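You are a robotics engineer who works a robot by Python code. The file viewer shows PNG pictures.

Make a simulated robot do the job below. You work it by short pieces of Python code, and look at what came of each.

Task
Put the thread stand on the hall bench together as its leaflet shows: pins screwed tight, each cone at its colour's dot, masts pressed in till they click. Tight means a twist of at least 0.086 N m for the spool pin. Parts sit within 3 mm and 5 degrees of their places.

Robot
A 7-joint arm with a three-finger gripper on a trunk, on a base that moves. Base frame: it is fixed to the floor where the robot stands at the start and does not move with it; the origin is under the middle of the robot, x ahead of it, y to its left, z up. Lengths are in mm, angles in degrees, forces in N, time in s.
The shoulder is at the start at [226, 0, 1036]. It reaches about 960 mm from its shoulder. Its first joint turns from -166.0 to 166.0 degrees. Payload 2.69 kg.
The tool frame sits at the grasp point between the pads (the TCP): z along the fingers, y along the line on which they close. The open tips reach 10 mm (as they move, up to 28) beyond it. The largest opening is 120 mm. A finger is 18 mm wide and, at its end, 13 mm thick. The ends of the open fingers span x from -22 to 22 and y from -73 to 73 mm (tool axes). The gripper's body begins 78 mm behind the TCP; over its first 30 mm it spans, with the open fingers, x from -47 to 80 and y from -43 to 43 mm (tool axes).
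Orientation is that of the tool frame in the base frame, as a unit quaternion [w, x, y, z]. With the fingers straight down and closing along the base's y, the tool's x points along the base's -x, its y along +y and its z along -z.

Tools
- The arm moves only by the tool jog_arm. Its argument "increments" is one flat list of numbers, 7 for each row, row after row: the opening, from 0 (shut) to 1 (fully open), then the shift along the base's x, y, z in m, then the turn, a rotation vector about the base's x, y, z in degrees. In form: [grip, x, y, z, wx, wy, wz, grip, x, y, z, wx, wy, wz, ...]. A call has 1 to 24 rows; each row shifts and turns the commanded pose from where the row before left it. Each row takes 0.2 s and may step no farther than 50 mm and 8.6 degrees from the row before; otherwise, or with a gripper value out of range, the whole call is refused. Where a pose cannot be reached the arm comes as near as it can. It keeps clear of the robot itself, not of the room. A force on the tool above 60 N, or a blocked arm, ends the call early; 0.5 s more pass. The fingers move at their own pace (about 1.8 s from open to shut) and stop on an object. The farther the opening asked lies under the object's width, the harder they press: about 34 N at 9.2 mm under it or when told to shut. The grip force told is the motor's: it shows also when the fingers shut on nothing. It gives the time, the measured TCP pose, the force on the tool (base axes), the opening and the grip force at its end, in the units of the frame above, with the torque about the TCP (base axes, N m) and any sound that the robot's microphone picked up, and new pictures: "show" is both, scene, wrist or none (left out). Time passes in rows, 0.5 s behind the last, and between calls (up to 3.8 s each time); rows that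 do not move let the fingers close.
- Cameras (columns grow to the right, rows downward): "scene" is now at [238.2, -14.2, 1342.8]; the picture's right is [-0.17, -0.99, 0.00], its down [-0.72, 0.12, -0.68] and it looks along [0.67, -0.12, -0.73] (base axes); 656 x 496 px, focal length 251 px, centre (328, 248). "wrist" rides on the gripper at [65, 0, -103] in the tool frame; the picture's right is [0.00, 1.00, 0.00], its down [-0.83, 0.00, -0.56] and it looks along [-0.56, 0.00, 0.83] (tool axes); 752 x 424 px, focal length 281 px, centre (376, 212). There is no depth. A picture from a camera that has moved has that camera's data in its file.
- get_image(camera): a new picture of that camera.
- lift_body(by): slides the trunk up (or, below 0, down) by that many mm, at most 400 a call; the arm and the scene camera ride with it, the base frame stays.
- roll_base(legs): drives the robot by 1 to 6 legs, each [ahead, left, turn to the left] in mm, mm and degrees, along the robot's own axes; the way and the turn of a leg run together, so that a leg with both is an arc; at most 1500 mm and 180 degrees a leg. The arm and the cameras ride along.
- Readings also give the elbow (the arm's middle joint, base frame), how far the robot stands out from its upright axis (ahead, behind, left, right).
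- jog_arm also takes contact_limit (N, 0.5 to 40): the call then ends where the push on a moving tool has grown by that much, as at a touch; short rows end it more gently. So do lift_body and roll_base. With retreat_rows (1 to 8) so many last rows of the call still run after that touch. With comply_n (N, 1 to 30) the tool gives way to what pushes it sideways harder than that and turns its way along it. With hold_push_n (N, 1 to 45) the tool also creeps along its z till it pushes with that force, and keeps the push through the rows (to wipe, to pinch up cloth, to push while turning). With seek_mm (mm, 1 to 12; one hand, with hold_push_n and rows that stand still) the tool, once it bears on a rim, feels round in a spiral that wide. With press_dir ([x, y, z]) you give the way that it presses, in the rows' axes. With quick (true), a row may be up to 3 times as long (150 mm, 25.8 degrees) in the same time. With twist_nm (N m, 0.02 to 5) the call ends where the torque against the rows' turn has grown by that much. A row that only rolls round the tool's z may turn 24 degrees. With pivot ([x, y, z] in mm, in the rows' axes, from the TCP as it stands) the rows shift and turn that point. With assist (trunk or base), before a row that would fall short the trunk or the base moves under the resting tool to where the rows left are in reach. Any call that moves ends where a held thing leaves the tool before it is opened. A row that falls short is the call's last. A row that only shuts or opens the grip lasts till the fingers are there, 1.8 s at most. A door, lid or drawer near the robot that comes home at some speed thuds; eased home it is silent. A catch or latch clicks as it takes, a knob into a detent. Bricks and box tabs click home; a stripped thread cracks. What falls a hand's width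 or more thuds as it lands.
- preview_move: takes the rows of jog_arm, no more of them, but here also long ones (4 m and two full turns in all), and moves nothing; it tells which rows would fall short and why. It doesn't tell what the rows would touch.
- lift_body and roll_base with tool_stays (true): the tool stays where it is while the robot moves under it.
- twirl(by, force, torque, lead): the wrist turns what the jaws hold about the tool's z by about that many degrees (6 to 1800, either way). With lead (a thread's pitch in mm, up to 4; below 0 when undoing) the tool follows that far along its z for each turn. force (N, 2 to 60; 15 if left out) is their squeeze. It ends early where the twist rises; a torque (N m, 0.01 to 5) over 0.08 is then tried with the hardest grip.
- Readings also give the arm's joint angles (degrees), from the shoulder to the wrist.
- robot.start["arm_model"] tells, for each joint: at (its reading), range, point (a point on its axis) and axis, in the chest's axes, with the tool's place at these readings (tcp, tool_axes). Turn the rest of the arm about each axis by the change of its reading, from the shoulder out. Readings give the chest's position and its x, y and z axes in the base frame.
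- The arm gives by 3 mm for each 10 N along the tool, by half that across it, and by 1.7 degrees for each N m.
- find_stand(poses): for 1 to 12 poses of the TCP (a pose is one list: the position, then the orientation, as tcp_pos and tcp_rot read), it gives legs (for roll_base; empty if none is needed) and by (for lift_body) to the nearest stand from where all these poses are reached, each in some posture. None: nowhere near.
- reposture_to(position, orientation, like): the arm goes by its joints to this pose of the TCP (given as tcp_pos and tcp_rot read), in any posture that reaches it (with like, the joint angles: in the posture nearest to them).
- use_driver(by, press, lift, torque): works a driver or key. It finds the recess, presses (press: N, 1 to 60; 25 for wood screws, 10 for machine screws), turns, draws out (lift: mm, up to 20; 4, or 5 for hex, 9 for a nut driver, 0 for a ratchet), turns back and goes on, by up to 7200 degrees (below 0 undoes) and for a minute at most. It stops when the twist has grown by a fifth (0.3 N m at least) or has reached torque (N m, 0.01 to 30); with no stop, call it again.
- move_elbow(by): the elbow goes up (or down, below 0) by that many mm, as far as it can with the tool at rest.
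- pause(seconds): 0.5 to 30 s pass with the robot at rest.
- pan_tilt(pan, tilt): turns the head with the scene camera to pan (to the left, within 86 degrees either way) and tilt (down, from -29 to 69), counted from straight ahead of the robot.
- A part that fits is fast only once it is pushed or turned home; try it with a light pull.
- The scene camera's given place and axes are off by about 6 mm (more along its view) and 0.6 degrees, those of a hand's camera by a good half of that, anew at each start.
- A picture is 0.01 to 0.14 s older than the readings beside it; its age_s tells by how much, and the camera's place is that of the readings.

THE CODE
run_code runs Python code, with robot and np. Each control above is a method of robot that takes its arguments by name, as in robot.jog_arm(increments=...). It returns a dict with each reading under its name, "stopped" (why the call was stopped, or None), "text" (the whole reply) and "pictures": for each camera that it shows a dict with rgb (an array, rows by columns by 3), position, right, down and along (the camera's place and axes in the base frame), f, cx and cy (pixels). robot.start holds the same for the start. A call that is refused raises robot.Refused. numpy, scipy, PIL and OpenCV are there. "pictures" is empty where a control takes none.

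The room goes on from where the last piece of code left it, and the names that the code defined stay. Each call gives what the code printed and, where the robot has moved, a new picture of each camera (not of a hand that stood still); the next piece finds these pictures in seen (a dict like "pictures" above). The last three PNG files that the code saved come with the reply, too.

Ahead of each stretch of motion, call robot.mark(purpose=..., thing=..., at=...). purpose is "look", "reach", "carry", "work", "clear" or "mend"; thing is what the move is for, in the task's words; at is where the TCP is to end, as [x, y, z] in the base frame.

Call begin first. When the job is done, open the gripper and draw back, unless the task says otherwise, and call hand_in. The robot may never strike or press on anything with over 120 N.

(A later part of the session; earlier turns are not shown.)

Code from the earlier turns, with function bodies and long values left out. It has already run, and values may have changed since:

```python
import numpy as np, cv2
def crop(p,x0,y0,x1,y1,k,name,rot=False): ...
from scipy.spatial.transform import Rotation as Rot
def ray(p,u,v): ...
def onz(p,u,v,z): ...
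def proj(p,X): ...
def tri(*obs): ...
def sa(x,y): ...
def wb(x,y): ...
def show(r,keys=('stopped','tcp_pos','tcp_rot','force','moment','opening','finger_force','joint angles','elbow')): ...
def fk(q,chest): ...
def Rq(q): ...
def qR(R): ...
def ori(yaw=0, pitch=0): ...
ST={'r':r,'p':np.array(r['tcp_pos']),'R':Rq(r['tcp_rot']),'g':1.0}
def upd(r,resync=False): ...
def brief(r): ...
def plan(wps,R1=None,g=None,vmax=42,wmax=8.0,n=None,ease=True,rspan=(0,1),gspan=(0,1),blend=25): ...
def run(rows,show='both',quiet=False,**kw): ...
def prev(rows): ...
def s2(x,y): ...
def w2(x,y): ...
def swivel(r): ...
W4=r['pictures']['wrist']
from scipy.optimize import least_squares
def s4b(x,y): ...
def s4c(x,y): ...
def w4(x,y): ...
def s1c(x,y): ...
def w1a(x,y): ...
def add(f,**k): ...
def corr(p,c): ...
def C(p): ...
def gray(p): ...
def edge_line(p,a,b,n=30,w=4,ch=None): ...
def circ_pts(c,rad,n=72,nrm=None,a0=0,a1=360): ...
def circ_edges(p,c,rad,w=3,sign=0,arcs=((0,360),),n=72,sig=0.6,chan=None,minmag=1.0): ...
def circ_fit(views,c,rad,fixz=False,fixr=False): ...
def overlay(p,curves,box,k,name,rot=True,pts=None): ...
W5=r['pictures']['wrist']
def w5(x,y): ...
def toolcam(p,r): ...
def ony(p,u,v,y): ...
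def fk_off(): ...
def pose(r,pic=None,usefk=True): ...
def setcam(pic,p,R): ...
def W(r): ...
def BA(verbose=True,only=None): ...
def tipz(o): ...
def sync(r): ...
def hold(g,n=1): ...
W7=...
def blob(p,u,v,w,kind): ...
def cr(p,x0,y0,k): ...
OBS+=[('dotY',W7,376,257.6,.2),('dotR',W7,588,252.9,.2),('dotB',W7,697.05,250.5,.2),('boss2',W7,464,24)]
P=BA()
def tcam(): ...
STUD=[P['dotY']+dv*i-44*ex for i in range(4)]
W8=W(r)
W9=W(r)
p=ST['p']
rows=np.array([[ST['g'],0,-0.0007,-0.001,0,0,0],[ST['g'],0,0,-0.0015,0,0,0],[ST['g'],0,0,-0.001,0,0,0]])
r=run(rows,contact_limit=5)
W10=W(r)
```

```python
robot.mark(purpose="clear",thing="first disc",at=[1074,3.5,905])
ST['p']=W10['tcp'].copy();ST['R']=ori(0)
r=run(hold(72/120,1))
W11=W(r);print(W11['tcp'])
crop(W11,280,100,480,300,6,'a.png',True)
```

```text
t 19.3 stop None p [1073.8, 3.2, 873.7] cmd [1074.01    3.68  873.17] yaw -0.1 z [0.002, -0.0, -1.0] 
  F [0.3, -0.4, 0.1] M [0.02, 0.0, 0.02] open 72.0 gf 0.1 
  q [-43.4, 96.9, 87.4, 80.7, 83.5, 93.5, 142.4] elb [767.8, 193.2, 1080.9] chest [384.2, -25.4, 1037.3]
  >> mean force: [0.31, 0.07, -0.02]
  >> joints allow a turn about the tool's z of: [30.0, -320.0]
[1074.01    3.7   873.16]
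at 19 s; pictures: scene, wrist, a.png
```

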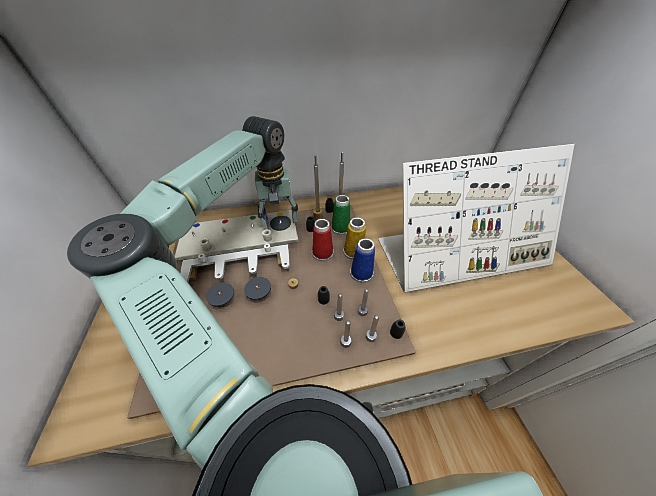

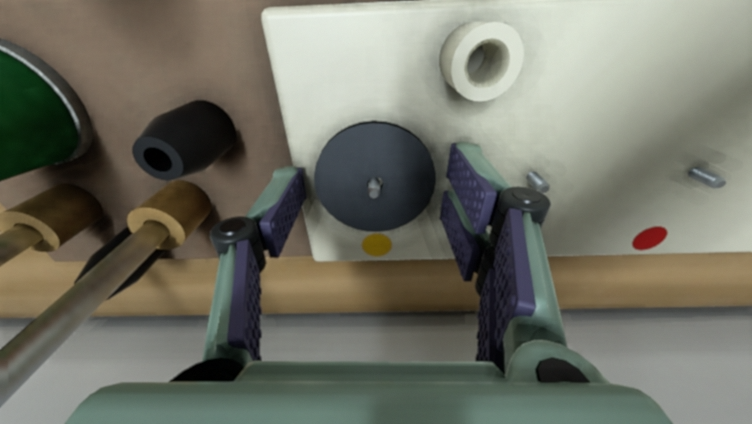

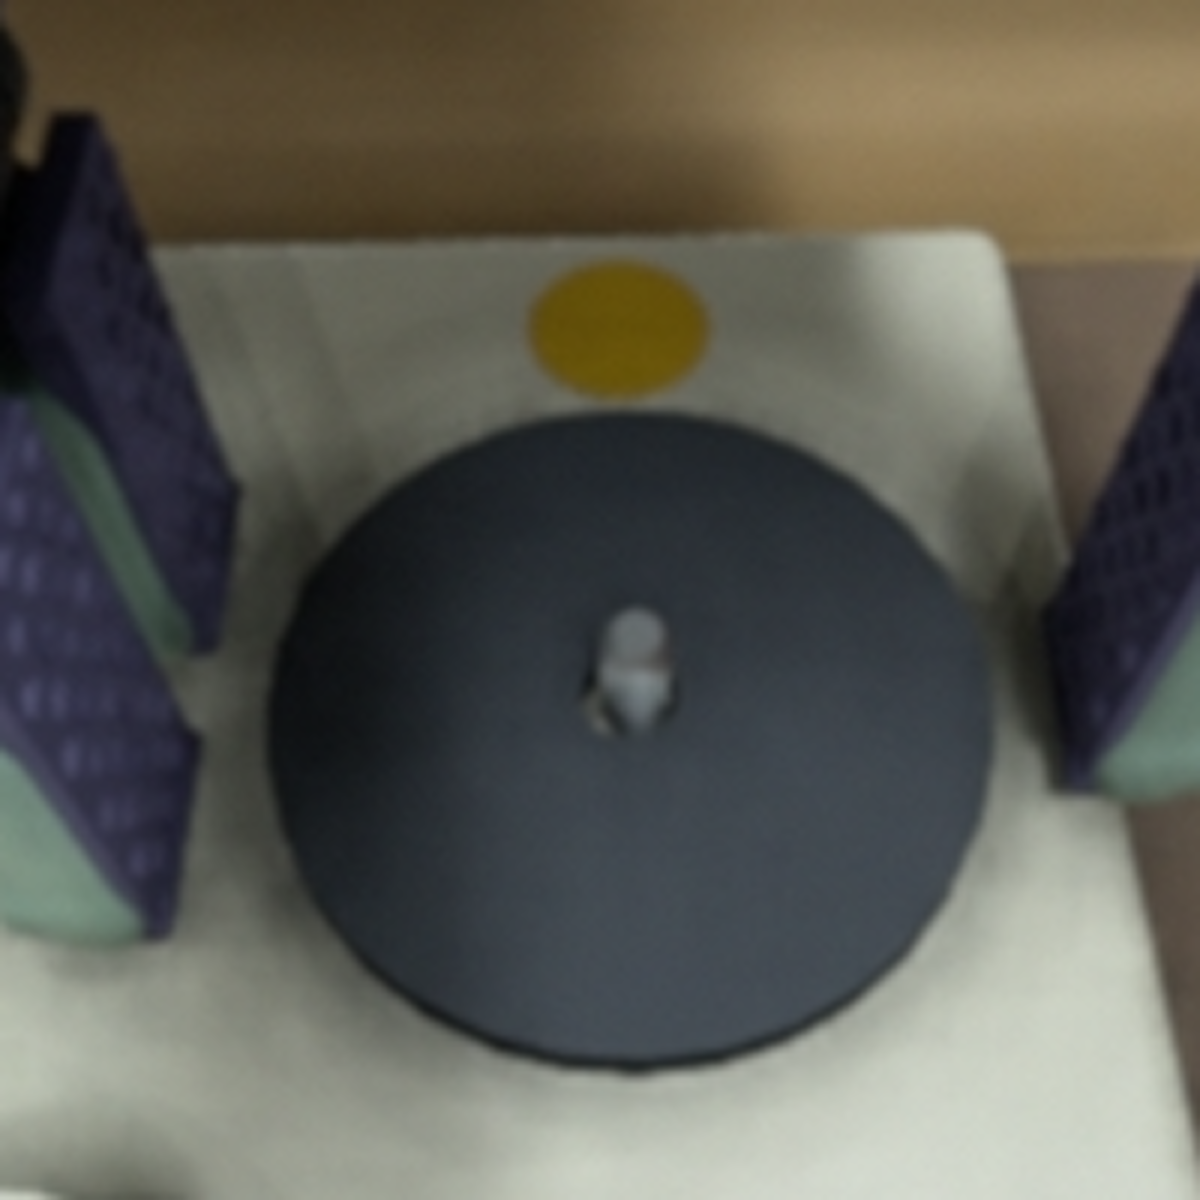

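```python
def fitc(p,c,rad,sign=1,arcs=((0,360),),w=(4,2,1.5),**k):
    c=np.array(c,float)
    for ww in w:
        E=circ_edges(p,c,rad,w=ww,sign=sign,arcs=arcs);c,rad,e=circ_fit([(p,E)],c,rad,**k)
    return c,rad,e,E
a=fitc(W11,[1075.3,3.9,847],31.5,arcs=((-120,120),),fixz=True);print(a[:3])
a=fitc(W11,[1075.3,3.9,847],31.5,arcs=((-120,120),),fixr=True);print(a[:3])
b=fitc(W10,[1075.3,3.9,854],31.5,arcs=((-55,55),(125,235)),fixr=True);print(b[:3])
print(onz(C(W11),480-635/6,300-638/6,856.7),onz(C(W11),480-630/6,300-703/6,847))
OBS+=[('dotY',W11,*blob(W11,377,245,17,0)[:2],.25),('dotR',W11,*blob(W11,650,238,24,0)[:2],.25),('sYt',W11,480-635/6,300-638/6,.3),('dotR',W8,637.2,227.85,.25)]
add(cr(W8,420,10,5),sGt=(581,846),sRt=(1401,820),sGb=(525,790),sRb=(1287,765))
for p in(W8,W11):
    q=fitc(p,P['sock2'],7.3,sign=1,fixz=True);q2=fitc(p,P['sock2'],12,sign=-1,fixz=True);print(q[:3],q2[:3])
    OBS.append(('sock2',p,*proj(C(p),q[0]),.3))
    q=fitc(p,P['h3'],4.7,sign=1,fixz=True);print(q[:3]);OBS.append(('h3',p,*proj(C(p),q[0]),.3))
P=BA(only=[n for n in P if n[0] in 'sdhm']+['m2base'])
crop(W11,500,150,740,210,6,'a.png')
```

```text
(array([1074.97,    3.83,  847.  ]), np.float64(31.12620239374232), np.float64(0.11614081459852832))
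(array([1075.81,    3.82,  845.46]), 31.5, np.float64(0.11614080936561355))
(array([1073.46,    4.23,  856.23]), 31.5, np.float64(0.1871673557458376))
[1074.92    3.5   856.7 ] [1074.16    3.85  847.  ]
(array([1017.6 ,   41.77,  867.49]), np.float64(7.416066973835814), np.float64(0.13536240377295664)) (array([1017.63,   41.71,  867.49]), np.float64(12.016756887617264), np.float64(0.09052170044599937))
(array([1052.01,  -84.08,  869.8 ]), np.float64(5.170571119000607), np.float64(0.0936515002858081))
(array([1017.35,   42.18,  867.49]), np.float64(7.445926366953232), np.float64(0.09585152478239232)) (array([1017.38,   42.15,  867.49]), np.float64(12.011685297112056), np.float64(0.09592585201406348))
(array([1051.82,  -83.78,  869.8 ]), np.float64(5.201944269036956), np.float64(0.09500335955848921))
scene [ 2.94 -1.72 -1.89 -0.2  -0.06  0.15] [1.42 1.41 1.13 0.12 0.12 0.1 ]
wrist [ 0.85 -3.55 -1.41 -0.33 -0.04 -0.18] [0.25 0.43 0.61 0.08 0.08 0.08] tips [ 9.66 23.  ]
rms 0.6323146695080867 cam in tool [  68.74    0.85 -102.19]
dotB [1109.64  250.4   844.16] [0.8  0.97 1.06]
dotG [1113.75   86.42  845.36] [2.28 0.85 1.61]
dotR [1113.02  168.99  843.61] [0.74 0.84 1.07]
dotY [1118.69    5.13  844.15] [0.91 0.33 1.16]
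h1 [805.86 -82.71 869.5 ] [0.35 0.34 0.9 ]
h2 [ 699.43 -223.13  868.96] [0.57 0.43 1.24]
h3 [1051.74  -83.56  869.89] [0.45 0.46 0.93]
h4 [1128.96 -154.89  870.39] [1.41 1.24 1.41]
m1base [1097.02 -112.79  856.21] [0.8  0.57 1.08]
m1sh [1091.56 -111.68 1011.45] [9.22 1.38 4.64]
m1top [1096.95 -111.42 1037.46] [9.72 1.43 4.49]
m2sh [1094.34 -180.6  1010.24] [9.37 2.24 4.73]
m2top [1110.5  -184.09 1032.4 ] [10.08  2.37  4.66]
matR [ 653.05 -248.07  823.33] [0.52 0.47 1.1 ]
sBb [1065.41  249.03  844.26] [0.7  0.96 1.06]
sGb [1072.28   86.06  842.61] [0.56 0.45 0.96]
sGt [1071.7    85.34  857.11] [0.56 0.46 0.96]
sRb [1068.62  167.49  843.69] [0.56 0.71 1.  ]
sRt [1068.4   167.11  856.91] [0.58 0.75 0.99]
sYb [1076.41    3.49  841.9 ] [4.94 0.51 3.2 ]
sYt [1074.66    3.51  857.18] [0.57 0.31 0.97]
sock1 [1009.93  205.47  867.97] [1.07 1.   1.09]
sock2 [1017.37   42.05  867.87] [0.35 0.3  0.84]
out boss1 376.0 [ 798.23  -14.14 1007.74] [-0.41  3.26]
out boss2 376.0 [792.22 -15.85 963.66] [-0.12  3.43]
at 19 s; pictures: a.png
```

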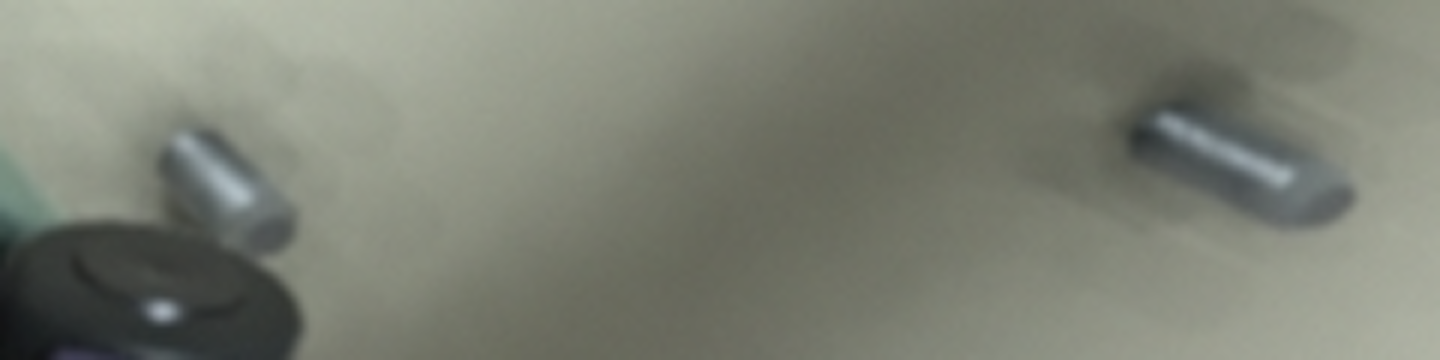

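```python
dv=(P['dotB']-P['dotY'])/3;dv[2]=0;ey=dv/np.linalg.norm(dv);ex=np.array([ey[1],-ey[0],0])
ZP=843.7
STUD=[np.array([1074.7,3.6,ZP])+dv*i for i in range(4)]
LM={}
for i,n in enumerate('YGRB'): LM['dot'+n]=(np.r_[(P['dotY']+dv*i)[:2],ZP+0.2],8.0,1)
LM['sock2']=(P['sock2'].copy(),7.43,1);LM['sock1']=(P['sock2']+2*dv,7.43,1)
def find(p,c,rad,sign,w=(4,2,1.5),tolr=0.5,cover=0.8):
    u=proj(C(p),circ_pts(c,rad,12))
    if (u<4).any() or (u[:,0]>748).any() or (u[:,1]>420).any(): return None
    try:
        cc,rr,e,E=fitc(p,c,rad,sign=sign,w=w,fixz=True)
    except Exception as ex_: return None
    if abs(rr-rad)>tolr or e>0.25 or len(E)<72*cover or np.linalg.norm(cc-c)>4: return None
    return cc,rr,e
def locate(p,lm=None,verbose=True):
    lm=LM if lm is None else lm;ob=[]
    for n,(c,rad,sg) in lm.items():
        f=find(p,c,rad,sg)
        if f is not None: ob.append((n,c,proj(C(p),f[0]),f[0]-c,f[1]))
    t0,Rp=p['tcp'].copy(),p['R']
    def res(x):
        q=C(setcam(dict(p),t0+x[:3],Rot.from_rotvec(x[3:],degrees=True)*Rp))
        return np.r_[np.concatenate([(proj(q,c)-u)/0.35 for n,c,u,_,_ in ob]),x[:3]/0.6,x[3:]/0.08]
    if not ob: 
        print('no landmarks');return p
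    f=least_squares(res,np.zeros(6),loss='soft_l1',f_scale=1.5)
    if verbose: print('landmarks',[(n,np.round(d[:2],1).tolist(),round(float(rr),2)) for n,c,u,d,rr in ob],'corr',f.x,'res',np.abs(f.fun[:-6]).max().round(1))
    return setcam(p,t0+f.x[:3],Rot.from_rotvec(f.x[3:],degrees=True)*Rp)
for p in (W7,W8,W11): locate(dict(p))
DISC={}
for n,k in(('peg3',3),('peg2',2),('peg1',1)):
    for p in (W4,W5):
        c0=np.r_[P[n][:2],845.3]
        try:
            a=fitc(p,c0,31.1,arcs=((-20,160),),fixz=True,fixr=True,w=(3,2));print(n,P[n],a[:3],len(a[3]))
        except Exception as e_: print(n,'-')
    DISC[k]=P[n][:2].copy()
```

```text
no landmarks
landmarks [('sock2', [0.2, -0.4], 7.39)] corr [-0.2   0.35  0.08  0.    0.   -0.  ] res 0.1
landmarks [('sock2', [-0.1, 0.0], 7.42)] corr [ 0.06 -0.02  0.   -0.   -0.   -0.  ] res 0.0
peg3 [855.02  69.24 847.42] (array([854.28,  68.58, 845.3 ]), 31.1, np.float64(0.2344980634408818)) 21
peg3 [855.02  69.24 847.42] (array([854.91,  67.23, 845.3 ]), 31.1, np.float64(0.1460444492752449)) 27
peg2 [851.52 153.92 847.75] (array([852.2, 153.9, 845.3]), 31.1, np.float64(0.08527892113155484)) 24
peg2 [851.52 153.92 847.75] (array([852.14, 152.46, 845.3 ]), 31.1, np.float64(0.2611055590372446)) 34
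peg1 [848.83 238.78 846.96] (array([848.63, 238.61, 845.3 ]), 31.1, np.float64(0.14283217292600342)) 36
peg1 [848.83 238.78 846.96] (array([847.94, 239.28, 845.3 ]), 31.1, np.float64(0.6713824533645133)) 15
at 19 s; pictures: none, as the robot has not moved
```

```python
for p in (W7,W11):
    for n in ('dotY','dotR','dotB'):
        try:
            a=fitc(p,LM[n][0],8,fixz=True);print(n,a[:3],len(a[3]))
        except Exception as e_: print(n,'-')
```

```text
dotY (array([1119.23,    5.4 ,  843.9 ]), np.float64(9.132666360004547), np.float64(0.11850778235889045)) 72
dotR (array([1112.98,  169.44,  843.9 ]), np.float64(8.892236390804984), np.float64(0.09974134318815678)) 72
dotB (array([1109.84,  251.53,  843.9 ]), np.float64(8.97575158137512), np.float64(0.08586280375791047)) 72
dotY (array([1119.21,    5.02,  843.9 ]), np.float64(9.210971036815387), np.float64(0.12145757582574596)) 72
dotR (array([1112.99,  168.72,  843.9 ]), np.float64(9.050194927923496), np.float64(0.014974408033963509)) 72
dotB (array([1279.92,  254.59,  843.9 ]), np.float64(159.40878020008486), np.float64(0.11997912634263608)) 6
at 19 s; pictures: none, as the robot has not moved
```

```python
dv=np.array([-3.13,81.9,0]);ey=dv/np.linalg.norm(dv);ex=np.array([ey[1],-ey[0],0])
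STUD=[np.array([1074.8,3.6,ZP])+dv*i for i in range(4)]
for i,n in enumerate('YGRB'): LM['dot'+n]=(np.array([1119.2,5.2,843.9])+dv*i,9.05,1)
LM['sock1']=(P['sock2']+2*dv,7.43,1)
ST['p']=locate(W11)['tcp'].copy();ST['R']=ori(0)
def disc_pick(xy,stud):
    p=ST['p'].copy()
    robot.mark(purpose="reach",thing="disc",at=[xy[0],xy[1],866.5])
    rows=plan([[p[0],p[1],922],[xy[0],xy[1],922],[xy[0],xy[1],866.5]],g=71/120,vmax=40,blend=28)
    t=prev(rows);assert t=='every row is in reach',t
    r=run(rows,quiet=True,show='wrist');pk=W(r)
    a=fitc(pk,np.r_[xy,845.3],31.1,arcs=((-60,60),(120,240)),fixz=True,fixr=True,w=(4,2))
    off=a[0][:2]-pk['tcp'][:2];print('disc rel. TCP',off,a[2],'z',pk['tcp'][2],'elbow',r['elbow'],r['stopped'])
    if r['stopped'] or np.abs(off).max()>3: return pk,False
    ST['p']=pk['tcp'].copy()
    r=run(np.array([[55/120,0,0,0,0,0,0]]),show=None,quiet=True);print('grip',r['opening'],r['finger_force'],r['force'])
    if not 58<r['opening']<64: return pk,False
    p=ST['p'].copy();t=stud[:2]-[off[0],0.3]
    robot.mark(purpose="carry",thing="disc",at=[t[0],t[1],873.5])
    rows=plan([[p[0],p[1],922],[t[0],t[1],922],[t[0],t[1],889]],vmax=36,blend=28)
    r=run(rows);return W(r),True
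Wd,ok=disc_pick(np.array([854.6,68.6]),STUD[1])
if ok: locate(Wd);print(Wd['tcp'])
crop(Wd,280,100,480,300,5,'a.png',True)
```

```text
landmarks [('dotY', [0.0, -0.2], 9.2), ('dotR', [0.1, -0.3], 9.05), ('sock2', [-0.1, 0.0], 7.42)] corr [ 0.08  0.08 -0.04  0.03 -0.    0.05] res 0.4
disc rel. TCP [0.34 0.78] 0.36063468761010925 z 866.8520799463873 elbow [595.0, 318.2, 1075.3] None
grip 61.0 17.6 [-0.3, -0.2, 0.6]
t 25.0 stop None p [1072.2, 85.5, 888.9] cmd [1071.33   85.2   889.  ] yaw -0.1 z [0.004, -0.0, -1.0] 
  F [-1.1, -0.6, -0.2] M [-0.02, -0.01, -0.01] open 61.0 gf 17.3 
  q [-50.0, 97.3, 85.8, 78.2, 83.6, 95.4, 151.3] elb [740.7, 226.3, 1084.6] chest [384.1, -25.4, 1037.3]
  >> joints allow a turn about the tool's z of: [20.0, -330.0]
landmarks [('dotB', [0.2, 0.0], 9.06), ('sock1', [0.2, 0.3], 7.36)] corr [-0.06 -0.11 -0.14  0.01 -0.02  0.03] res 0.6
[1071.54   85.17  888.73]
at 25 s; pictures: scene, wrist, a.png
```

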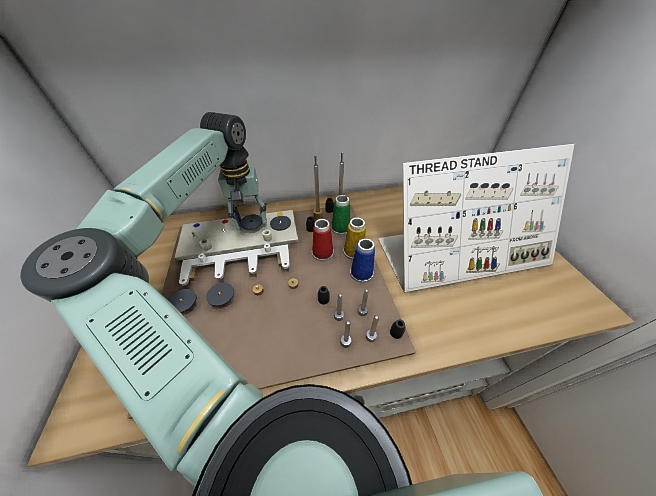

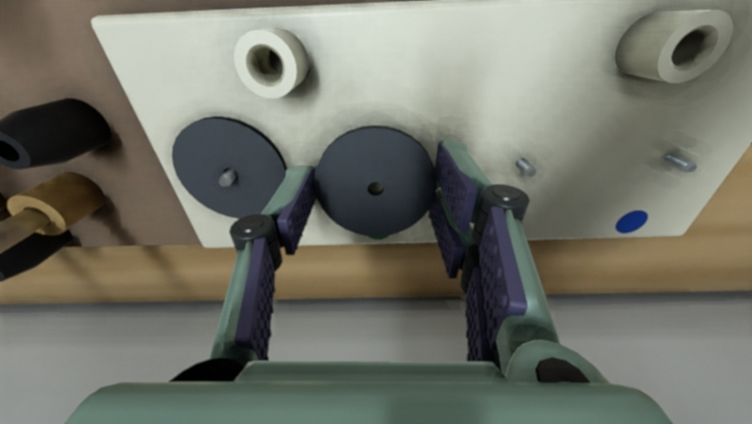

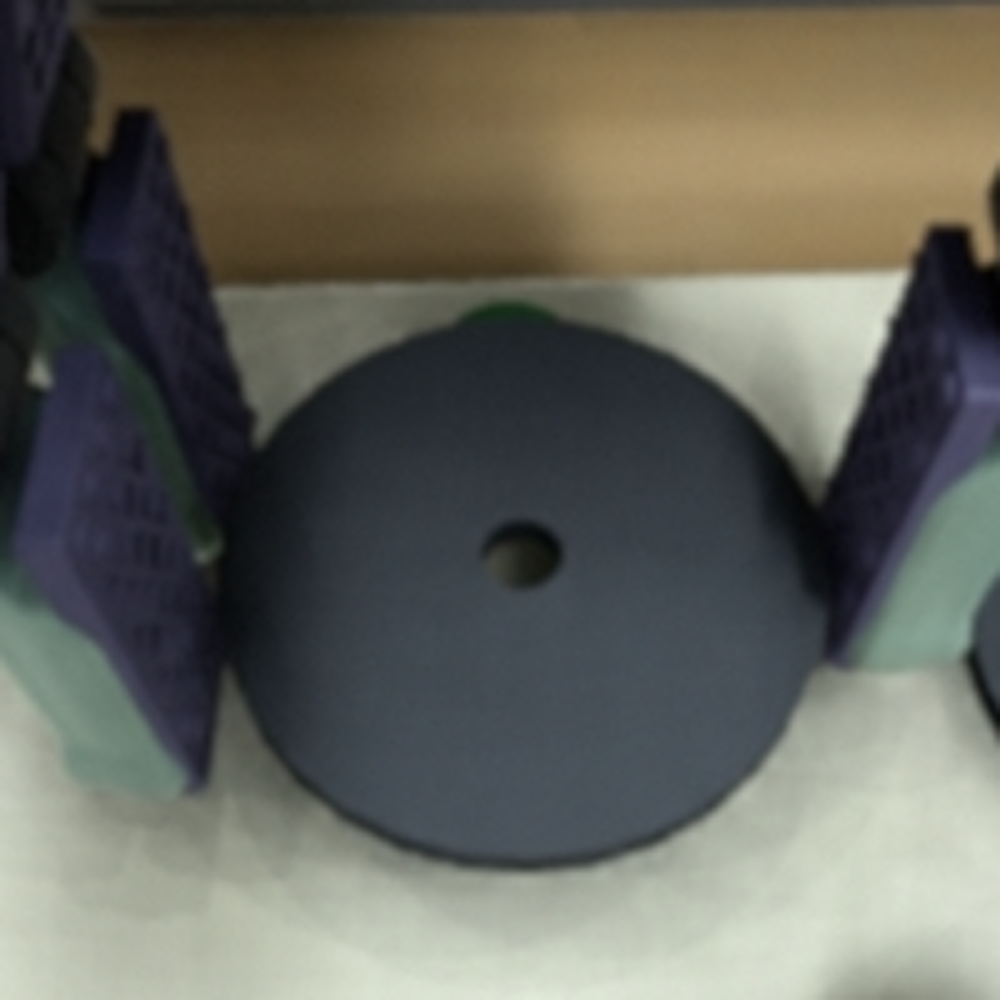

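```python
def disc_put(Wd,stud):
    z0=Wd['tcp'][2]-21.5
    a=fitc(Wd,np.r_[Wd['tcp'][:2],z0],31.1,arcs=((-50,50),(130,230)),fixz=True,fixr=True,w=(4,2))
    h=fitc(Wd,a[0],4.0,sign=-1,fixz=True,w=(2.5,1.5))
    d=stud[:2]-a[0][:2];print('outline',a[:3],'hole',h[:3],'shift',d)
    assert np.abs(d).max()<3
    ST['p']=Wd['tcp'].copy();ST['R']=ori(0);p=ST['p']
    rows=plan([[p[0]+d[0],p[1]+d[1],885],[p[0]+d[0],p[1]+d[1],873.6]],n=4,ease=False,blend=0.5)
    r=run(rows,contact_limit=4);w=W(r);print(w['tcp']);return w
We=disc_put(Wd,STUD[1])
crop(We,300,110,460,270,5,'a.png',True)
```

```text
outline (array([1072.  ,   85.77,  867.23]), 31.1, np.float64(0.2316344705133435)) hole (array([1071.03,   85.83,  867.23]), np.float64(3.427828028509872), np.float64(0.11791213259288902)) shift [-0.33 -0.27]
t 26.2 stop stopped in row 4: the force on the tool changed by as much as was asked; the commanded pose now lies on the row's line, as far along as the tool got p [1072.0, 84.1, 883.0] cmd [1072.    84.1  883. ] yaw -0.1 z [0.0, 0.0, -1.0] 
  F [-1.7, 0.4, 0.7] M [0.01, 0.05, -0.03] open 61.0 gf 17.3 
  q [-50.0, 96.9, 86.2, 78.3, 83.8, 95.1, 151.3] elb [742.1, 228.6, 1083.2] chest [384.1, -25.4, 1037.2]
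  >> joints allow a turn about the tool's z of: [20.0, -330.0]
  >> stopped in row 4: the force on the tool changed by as much as was asked; the commanded pose now lies on the row's line, as far along as the tool got
[1071.6    84.73  882.97]
at 26 s; pictures: scene, wrist, a.png
```

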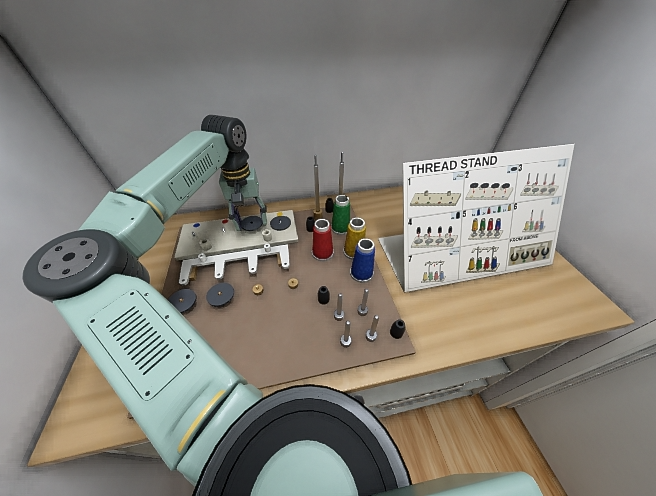

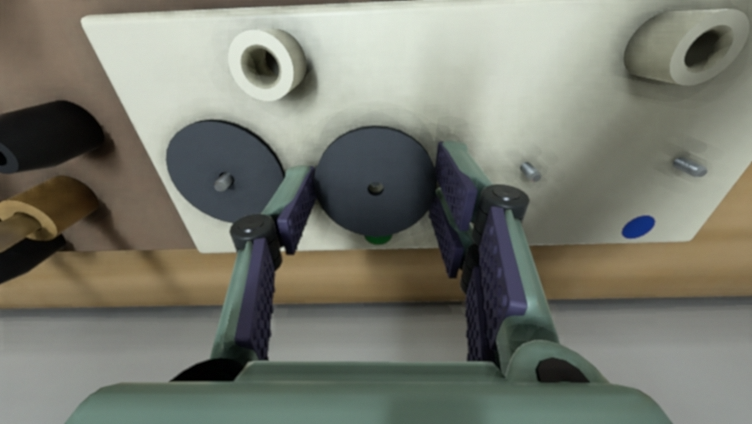

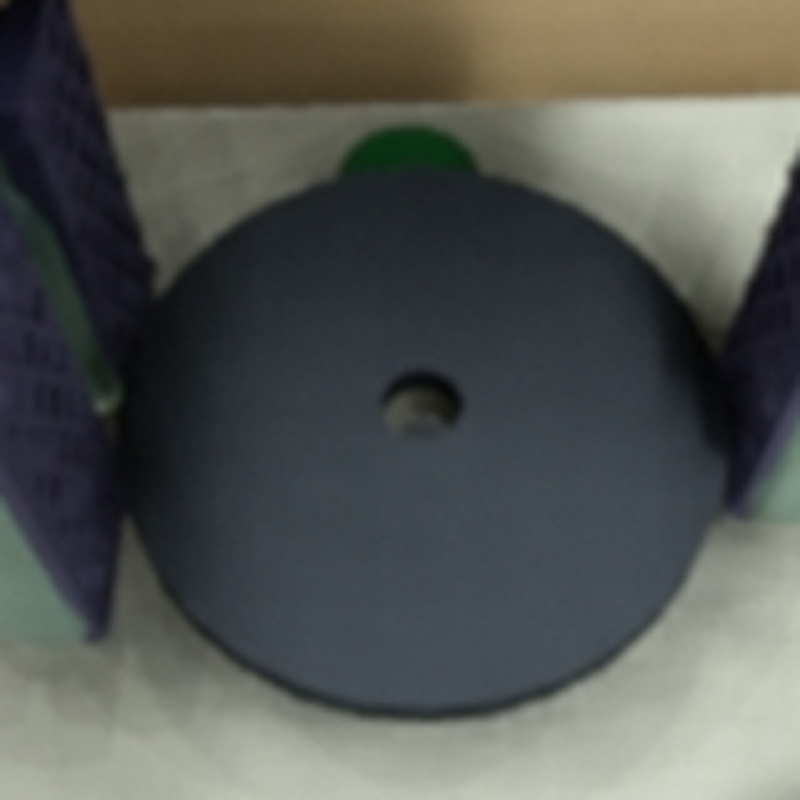

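```python
locate(We);print(We['tcp'])
h=fitc(We,np.r_[We['tcp'][:2],We['tcp'][2]-21.5],31.1,arcs=((-50,50),(130,230)),fixr=True,w=(4,2));print(h[:3])
h=fitc(We,np.r_[We['tcp'][:2],We['tcp'][2]-21.5],31.1,arcs=((-50,50),(130,230)),fixr=True,fixz=True,w=(4,2));print(h[:3])
def bright(p,box,k,name,gain=2.5,curves=(),rot=True):
    q=dict(p);q['rgb']=np.clip(p['rgb'].astype(float)*gain,0,255).astype(np.uint8);overlay(q,curves,box,k,name,rot)
bright(We,(356,170,396,210),20,'a.png',2.2,[circ_pts(h[0],4,24),circ_pts(STUD[1]+[0,0,13.4],2,24)])
bright(W10,(356,170,396,210),20,'b.png',2.2)
```

```text
landmarks [('dotB', [-0.3, -1.0], 9.05), ('sock1', [-0.0, -0.5], 7.33)] corr [ 0.07  0.32  0.21  0.04 -0.03  0.04] res 0.9
[1071.67   85.05  883.18]
(array([1072.15,   85.64,  861.46]), 31.1, np.float64(0.18901661898445368))
(array([1072.03,   85.68,  861.68]), 31.1, np.float64(0.1461516051053025))
at 26 s; pictures: a.png, b.png
```

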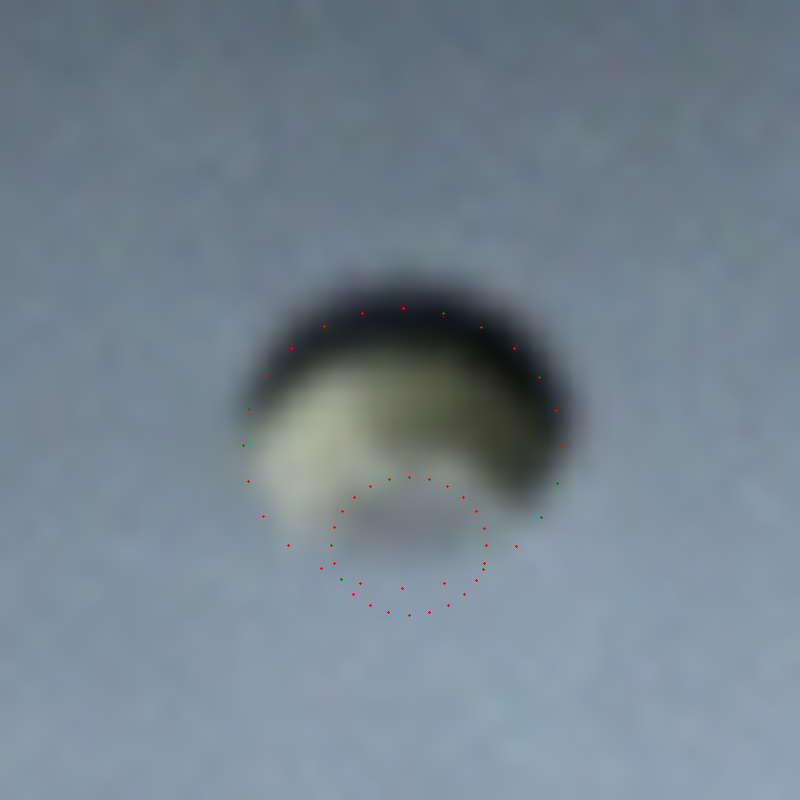

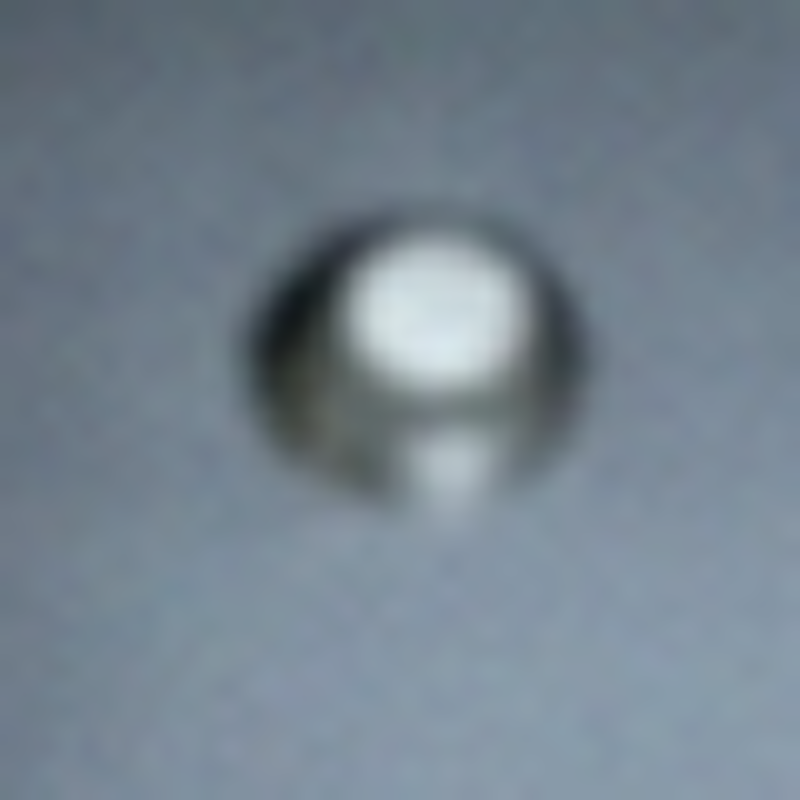

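```python
ST['p']=We['tcp'].copy();ST['R']=ori(0);g=ST['g']
rows=[[g,-0.0012,-0.0001,0.0004,0,0,0]]+[[g,0,0,-0.0033,0,0,0]]*3
r=run(rows,contact_limit=4);We=W(r);print(We['tcp'])
bright(We,(336,150,416,230),10,'a.png',2.0)
```

```text
t 27.4 stop None p [1070.7, 84.1, 874.5] cmd [1070.47   84.95  873.68] yaw -0.1 z [0.002, -0.002, -1.0] 
  F [0.1, 1.0, 0.1] M [0.05, -0.01, -0.01] open 61.0 gf 17.7 
  q [-50.2, 96.3, 86.6, 78.9, 84.3, 94.4, 151.0] elb [735.0, 231.1, 1078.4] chest [384.2, -25.4, 1037.3]
  >> joints allow a turn about the tool's z of: [20.0, -330.0]
[1071.04   84.12  874.78]
at 27 s; pictures: scene, wrist, a.png
```

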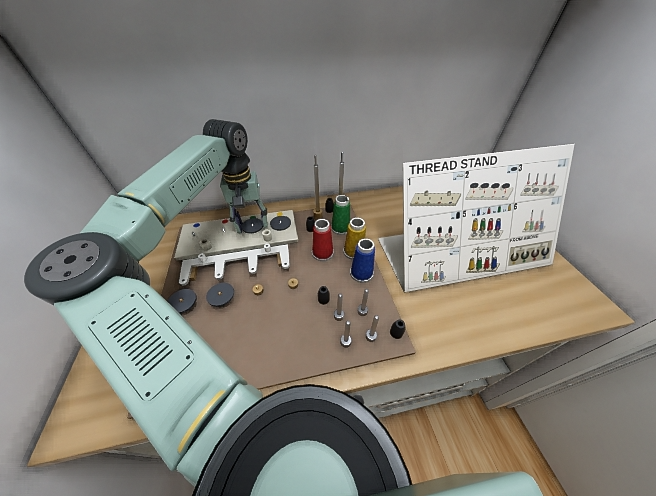

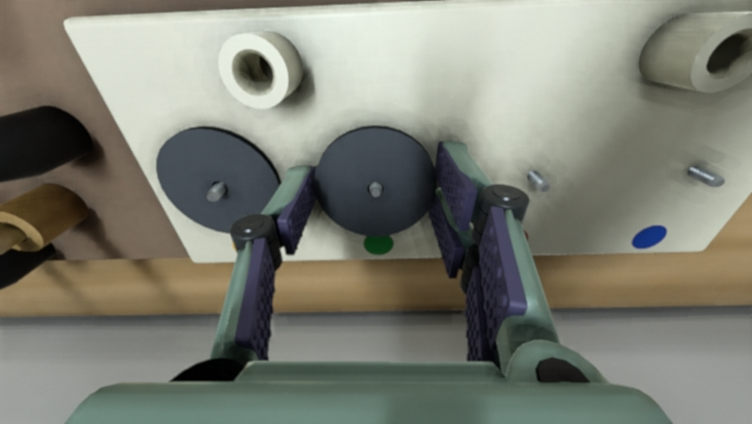

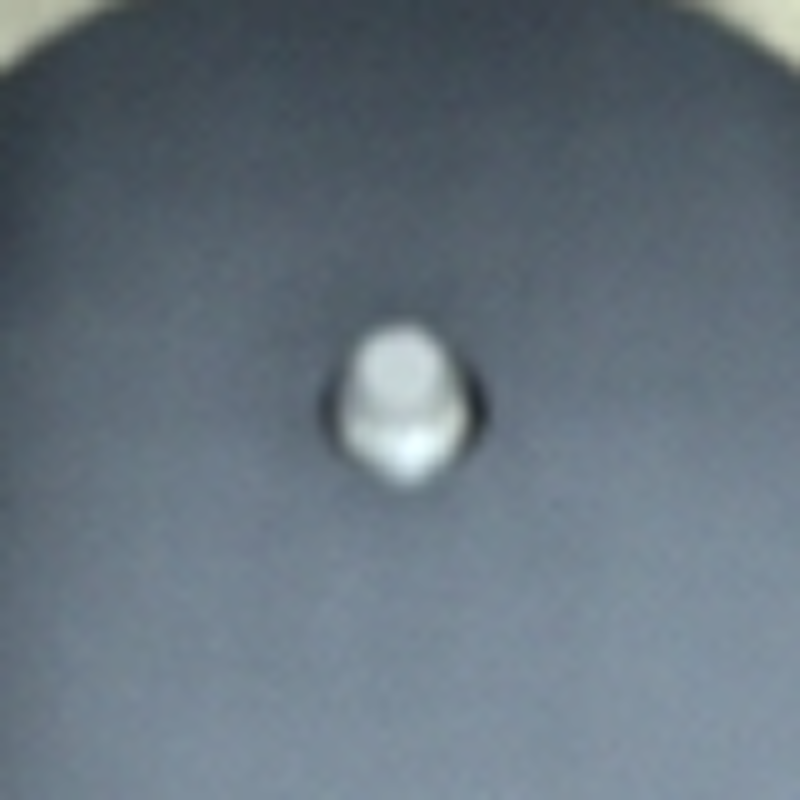

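```python
locate(We);ST['p']=We['tcp'].copy();ST['R']=ori(0)
robot.mark(purpose="clear",thing="second disc",at=[1071,85,922])
r=run(hold(69/120,1),quiet=True);w=W(r)
print('lies at',fitc(w,np.r_[STUD[1][:2],847.5],31.1,arcs=((-70,70),),fixr=True,fixz=True)[:3])
def disc_pick(xy,stud):
    p=ST['p'].copy()
    robot.mark(purpose="reach",thing="disc",at=[xy[0],xy[1],866.5])
    rows=plan([[p[0],p[1],922],[xy[0],xy[1],922],[xy[0],xy[1],866.5]],g=71/120,vmax=40,blend=28,gspan=(0.3,0.6))
    t=prev(rows);assert t=='every row is in reach',t
    r=run(rows,quiet=True,show='wrist');pk=W(r)
    a=fitc(pk,np.r_[xy,845.3],31.1,arcs=((-60,60),(120,240)),fixz=True,fixr=True,w=(4,2))
    off=a[0][:2]-pk['tcp'][:2];print('disc rel. TCP',off,a[2],'z',pk['tcp'][2],'elbow',r['elbow'],r['stopped'])
    if r['stopped'] or np.abs(off).max()>3: return pk,False
    ST['p']=pk['tcp'].copy()
    r=run(np.array([[55/120,0,0,0,0,0,0]]),show=None,quiet=True);print('grip',r['opening'],r['finger_force'],r['force'])
    if not 58<r['opening']<64: return pk,False
    p=ST['p'].copy();t=stud[:2]-[off[0]+0.8,0.55]
    robot.mark(purpose="carry",thing="disc",at=[t[0],t[1],873.5])
    rows=plan([[p[0],p[1],922],[t[0],t[1],922],[t[0],t[1],888]],vmax=36,blend=28)
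    r=run(rows);return W(r),True
Wd,ok=disc_pick(np.array([851.3,153.6]),STUD[2])
if ok:
    locate(Wd);print(Wd['tcp'])
    z0=Wd['tcp'][2]-21.5
    a=fitc(Wd,np.r_[Wd['tcp'][:2],z0],31.1,arcs=((-50,50),),fixz=True,fixr=True,w=(4,2))
    h=fitc(Wd,a[0],4.05,sign=1,arcs=((-85,85),),fixz=True,fixr=True,w=(2.5,1.5));print(a[:3],h[:3],STUD[2])
    bright(Wd,(356,170,396,210),20,'a.png',2.2,[circ_pts(h[0],4.05,24)])
```

```text
landmarks [('dotG', [0.4, -0.7], 9.13), ('dotB', [0.5, -0.7], 9.07)] corr [-0.44  0.65  0.01  0.01  0.    0.03] res 0.2
lies at (array([1072.92,   85.4 ,  847.5 ]), 31.1, np.float64(0.10856325257697975))
disc rel. TCP [0.26 0.12] 0.22669992139059236 z 866.6133553228133 elbow [535.1, 332.3, 1068.8] None
grip 60.9 20.2 [0.6, -0.7, 0.2]
t 34.1 stop None p [1069.5, 165.8, 886.6] cmd [1067.48  166.85  888.  ] yaw -0.1 z [0.0, 0.0, -1.0] 
  F [0.4, 1.0, -0.3] M [0.01, 0.01, -0.01] open 60.9 gf 19.8 
  q [-54.7, 96.7, 85.8, 72.8, 84.7, 96.0, 161.4] elb [720.8, 249.5, 1081.0] chest [384.2, -25.4, 1037.3]
  >> joints allow a turn about the tool's z of: [10.0, -340.0]
landmarks [('dotY', [0.5, 0.1], 9.26), ('sock2', [0.5, 0.3], 7.29), ('sock1', [0.5, -0.1], 7.39)] corr [-0.48 -0.03  0.23  0.01  0.03 -0.01] res 0.5
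[1069.1   166.33  886.69]
(array([1069.39,  167.19,  865.19]), 31.1, np.float64(0.16716511756909547)) (array([1070.02,  166.94,  865.19]), 4.05, np.float64(0.011784796456573397)) [1068.54  167.4   843.7 ]
at 34 s; pictures: scene, wrist, a.png
```

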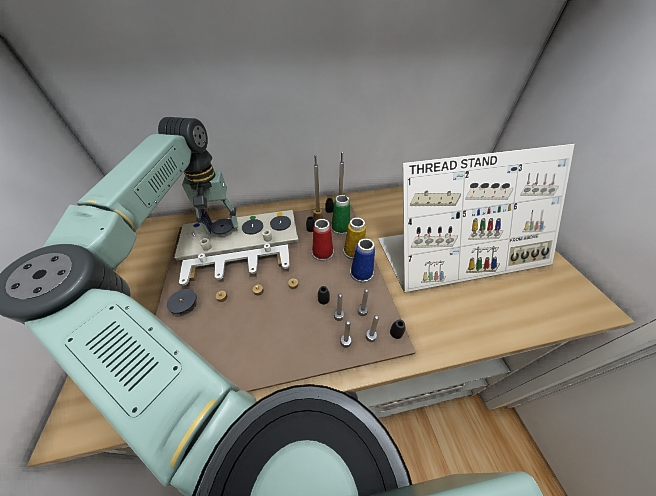

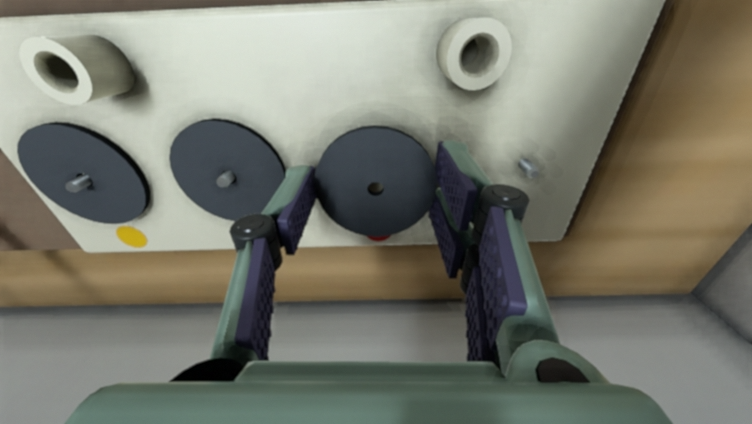

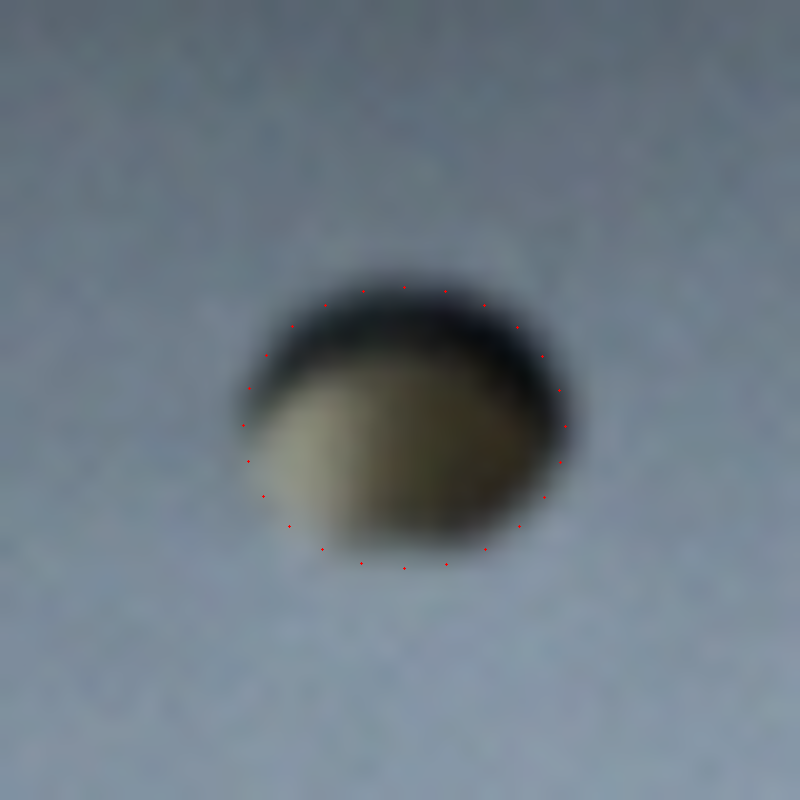

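```python
def disc_put(Wd,stud):
    z0=Wd['tcp'][2]-21.5
    a=fitc(Wd,np.r_[Wd['tcp'][:2],z0],31.1,arcs=((-50,50),),fixz=True,fixr=True,w=(4,2))
    h=fitc(Wd,a[0],4.05,sign=1,arcs=((-85,85),),fixz=True,fixr=True,w=(2.5,1.5))
    d=stud[:2]-h[0][:2];print('outline',a[:3],'hole',h[:3],'shift',d)
    assert np.abs(d).max()<3
    ST['p']=Wd['tcp'].copy();p=ST['p'];g=ST['g'];dz=(873.6-p[2]+1)/3000
    rows=[[g,d[0]/1000,d[1]/1000,-0.001,0,0,0]]+[[g,0,0,dz,0,0,0]]*3
    r=run(rows,contact_limit=4);w=W(r);print(w['tcp']);return w
ST['R']=ori(0)
We=disc_put(Wd,STUD[2])
bright(We,(336,150,416,230),8,'a.png',2.0)
```

```text
outline (array([1069.39,  167.19,  865.19]), 31.1, np.float64(0.16716511756909547)) hole (array([1070.02,  166.94,  865.19]), 4.05, np.float64(0.011784796456573397)) shift [-1.48  0.46]
t 35.4 stop None p [1067.8, 166.4, 874.2] cmd [1067.62  166.79  873.6 ] yaw -0.1 z [0.0, 0.0, -1.0] 
  F [0.1, -0.4, -0.3] M [0.01, 0.0, 0.01] open 60.9 gf 19.6 
  q [-55.2, 95.8, 86.5, 73.7, 85.4, 95.0, 161.2] elb [718.4, 251.8, 1076.4] chest [384.2, -25.4, 1037.3]
  >> joints allow a turn about the tool's z of: [10.0, -340.0]
[1068.19  167.08  874.03]
at 35 s; pictures: scene, wrist, a.png
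```

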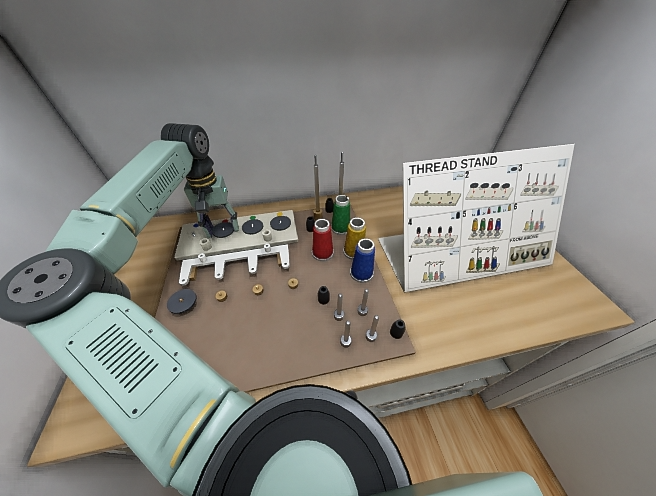

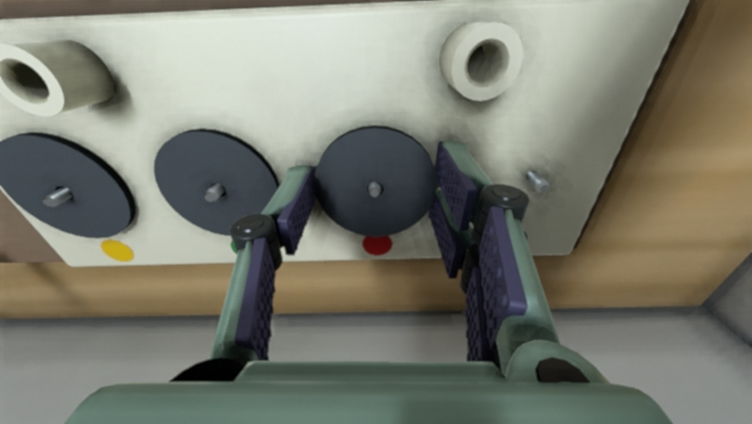

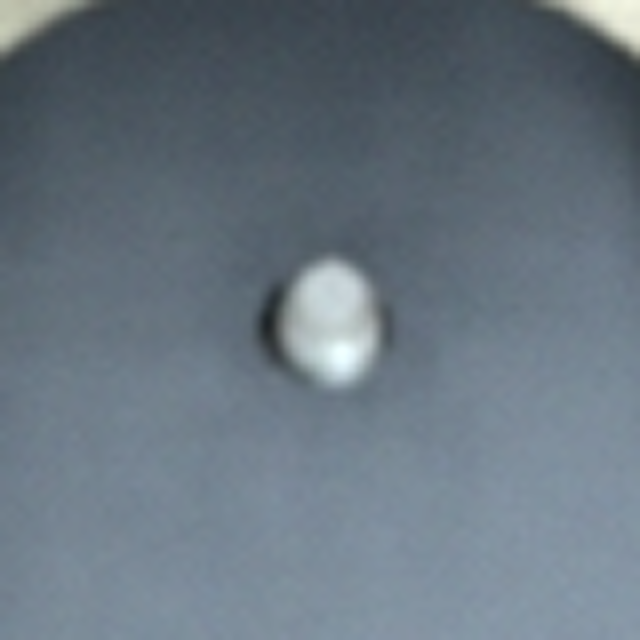

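```python
locate(We);ST['p']=We['tcp'].copy();ST['R']=ori(0)
robot.mark(purpose="clear",thing="third disc",at=[1068,167,922])
r=run(hold(69/120,1),quiet=True,show=None)
xy=np.array([848.5,238.7]);stud=STUD[3];p=ST['p'].copy()
robot.mark(purpose="reach",thing="fourth disc",at=[xy[0],xy[1],866.5])
rows=plan([[p[0],p[1],922],[xy[0],xy[1],922],[xy[0],xy[1],866.5]],R1=ori(12),g=72/120,vmax=40,blend=28,gspan=(0.3,0.6),rspan=(0.15,0.8))
t=prev(rows);assert t=='every row is in reach',t
r=run(rows);pk=W(r)
a=fitc(pk,np.r_[xy,845.3],31.1,arcs=((-48,72),(132,252)),fixz=True,fixr=True,w=(4,2))
off=a[0][:2]-pk['tcp'][:2];print('disc rel. TCP',off,a[2],pk['tcp'])
if not r['stopped'] and np.abs(off).max()<3:
    ST['p']=pk['tcp'].copy()
    r=run(np.array([[55/120,0,0,0,0,0,0]]),show=None,quiet=True);print('grip',r['opening'],r['finger_force'],r['force'])
    assert 58<r['opening']<64
    p=ST['p'].copy();t=stud[:2]-[off[0]+1.5,0.5]
    robot.mark(purpose="carry",thing="fourth disc",at=[t[0],t[1],873.5])
    rows=plan([[p[0],p[1],922],[t[0],t[1],922],[t[0],t[1],888.5]],vmax=36,blend=28)
    print(prev(rows))
    r=run(rows);Wd=W(r);locate(Wd);print(Wd['tcp'])
```

```text
landmarks [('dotY', [0.3, 0.1], 9.26)] corr [-0.2  -0.14 -0.01 -0.    0.   -0.01] res 0.1
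t 38.7 stop None p [846.3, 239.9, 867.1] cmd [848.5 238.7 866.5] yaw 11.9 z [-0.002, -0.004, -1.0] 
  F [-0.4, 0.2, -0.2] M [0.01, 0.01, 0.03] open 71.9 gf 0.0 
  q [-93.0, 94.0, 82.6, 113.7, 83.2, 95.1, 146.9] elb [498.2, 337.7, 1065.6] chest [384.2, -25.4, 1037.3]
  >> joints allow a turn about the tool's z of: [20.0, -280.0]
disc rel. TCP [0.64 0.76] 0.2640088212002165 [846.69 239.07 866.96]
grip 61.3 20.4 [-0.5, -0.4, 0.8]
every row is in reach
t 42.3 stop None p [1064.3, 248.8, 888.2] cmd [1063.27  248.8   888.5 ] yaw 11.8 z [-0.002, -0.002, -1.0] 
  F [0.0, -0.1, -0.3] M [0.01, -0.01, 0.0] open 61.3 gf 19.8 
  q [-57.5, 97.0, 86.5, 64.2, 85.1, 96.2, 161.0] elb [705.9, 256.7, 1084.1] chest [384.2, -25.3, 1037.3]
  >> joints allow a turn about the tool's z of: [10.0, -330.0]
landmarks [('dotG', [0.1, 0.8], 9.16)] corr [-0.26 -0.46  0.21 -0.02  0.   -0.02] res 0.2
[1064.67  248.03  888.99]
at 42 s; pictures: scene, wrist
```

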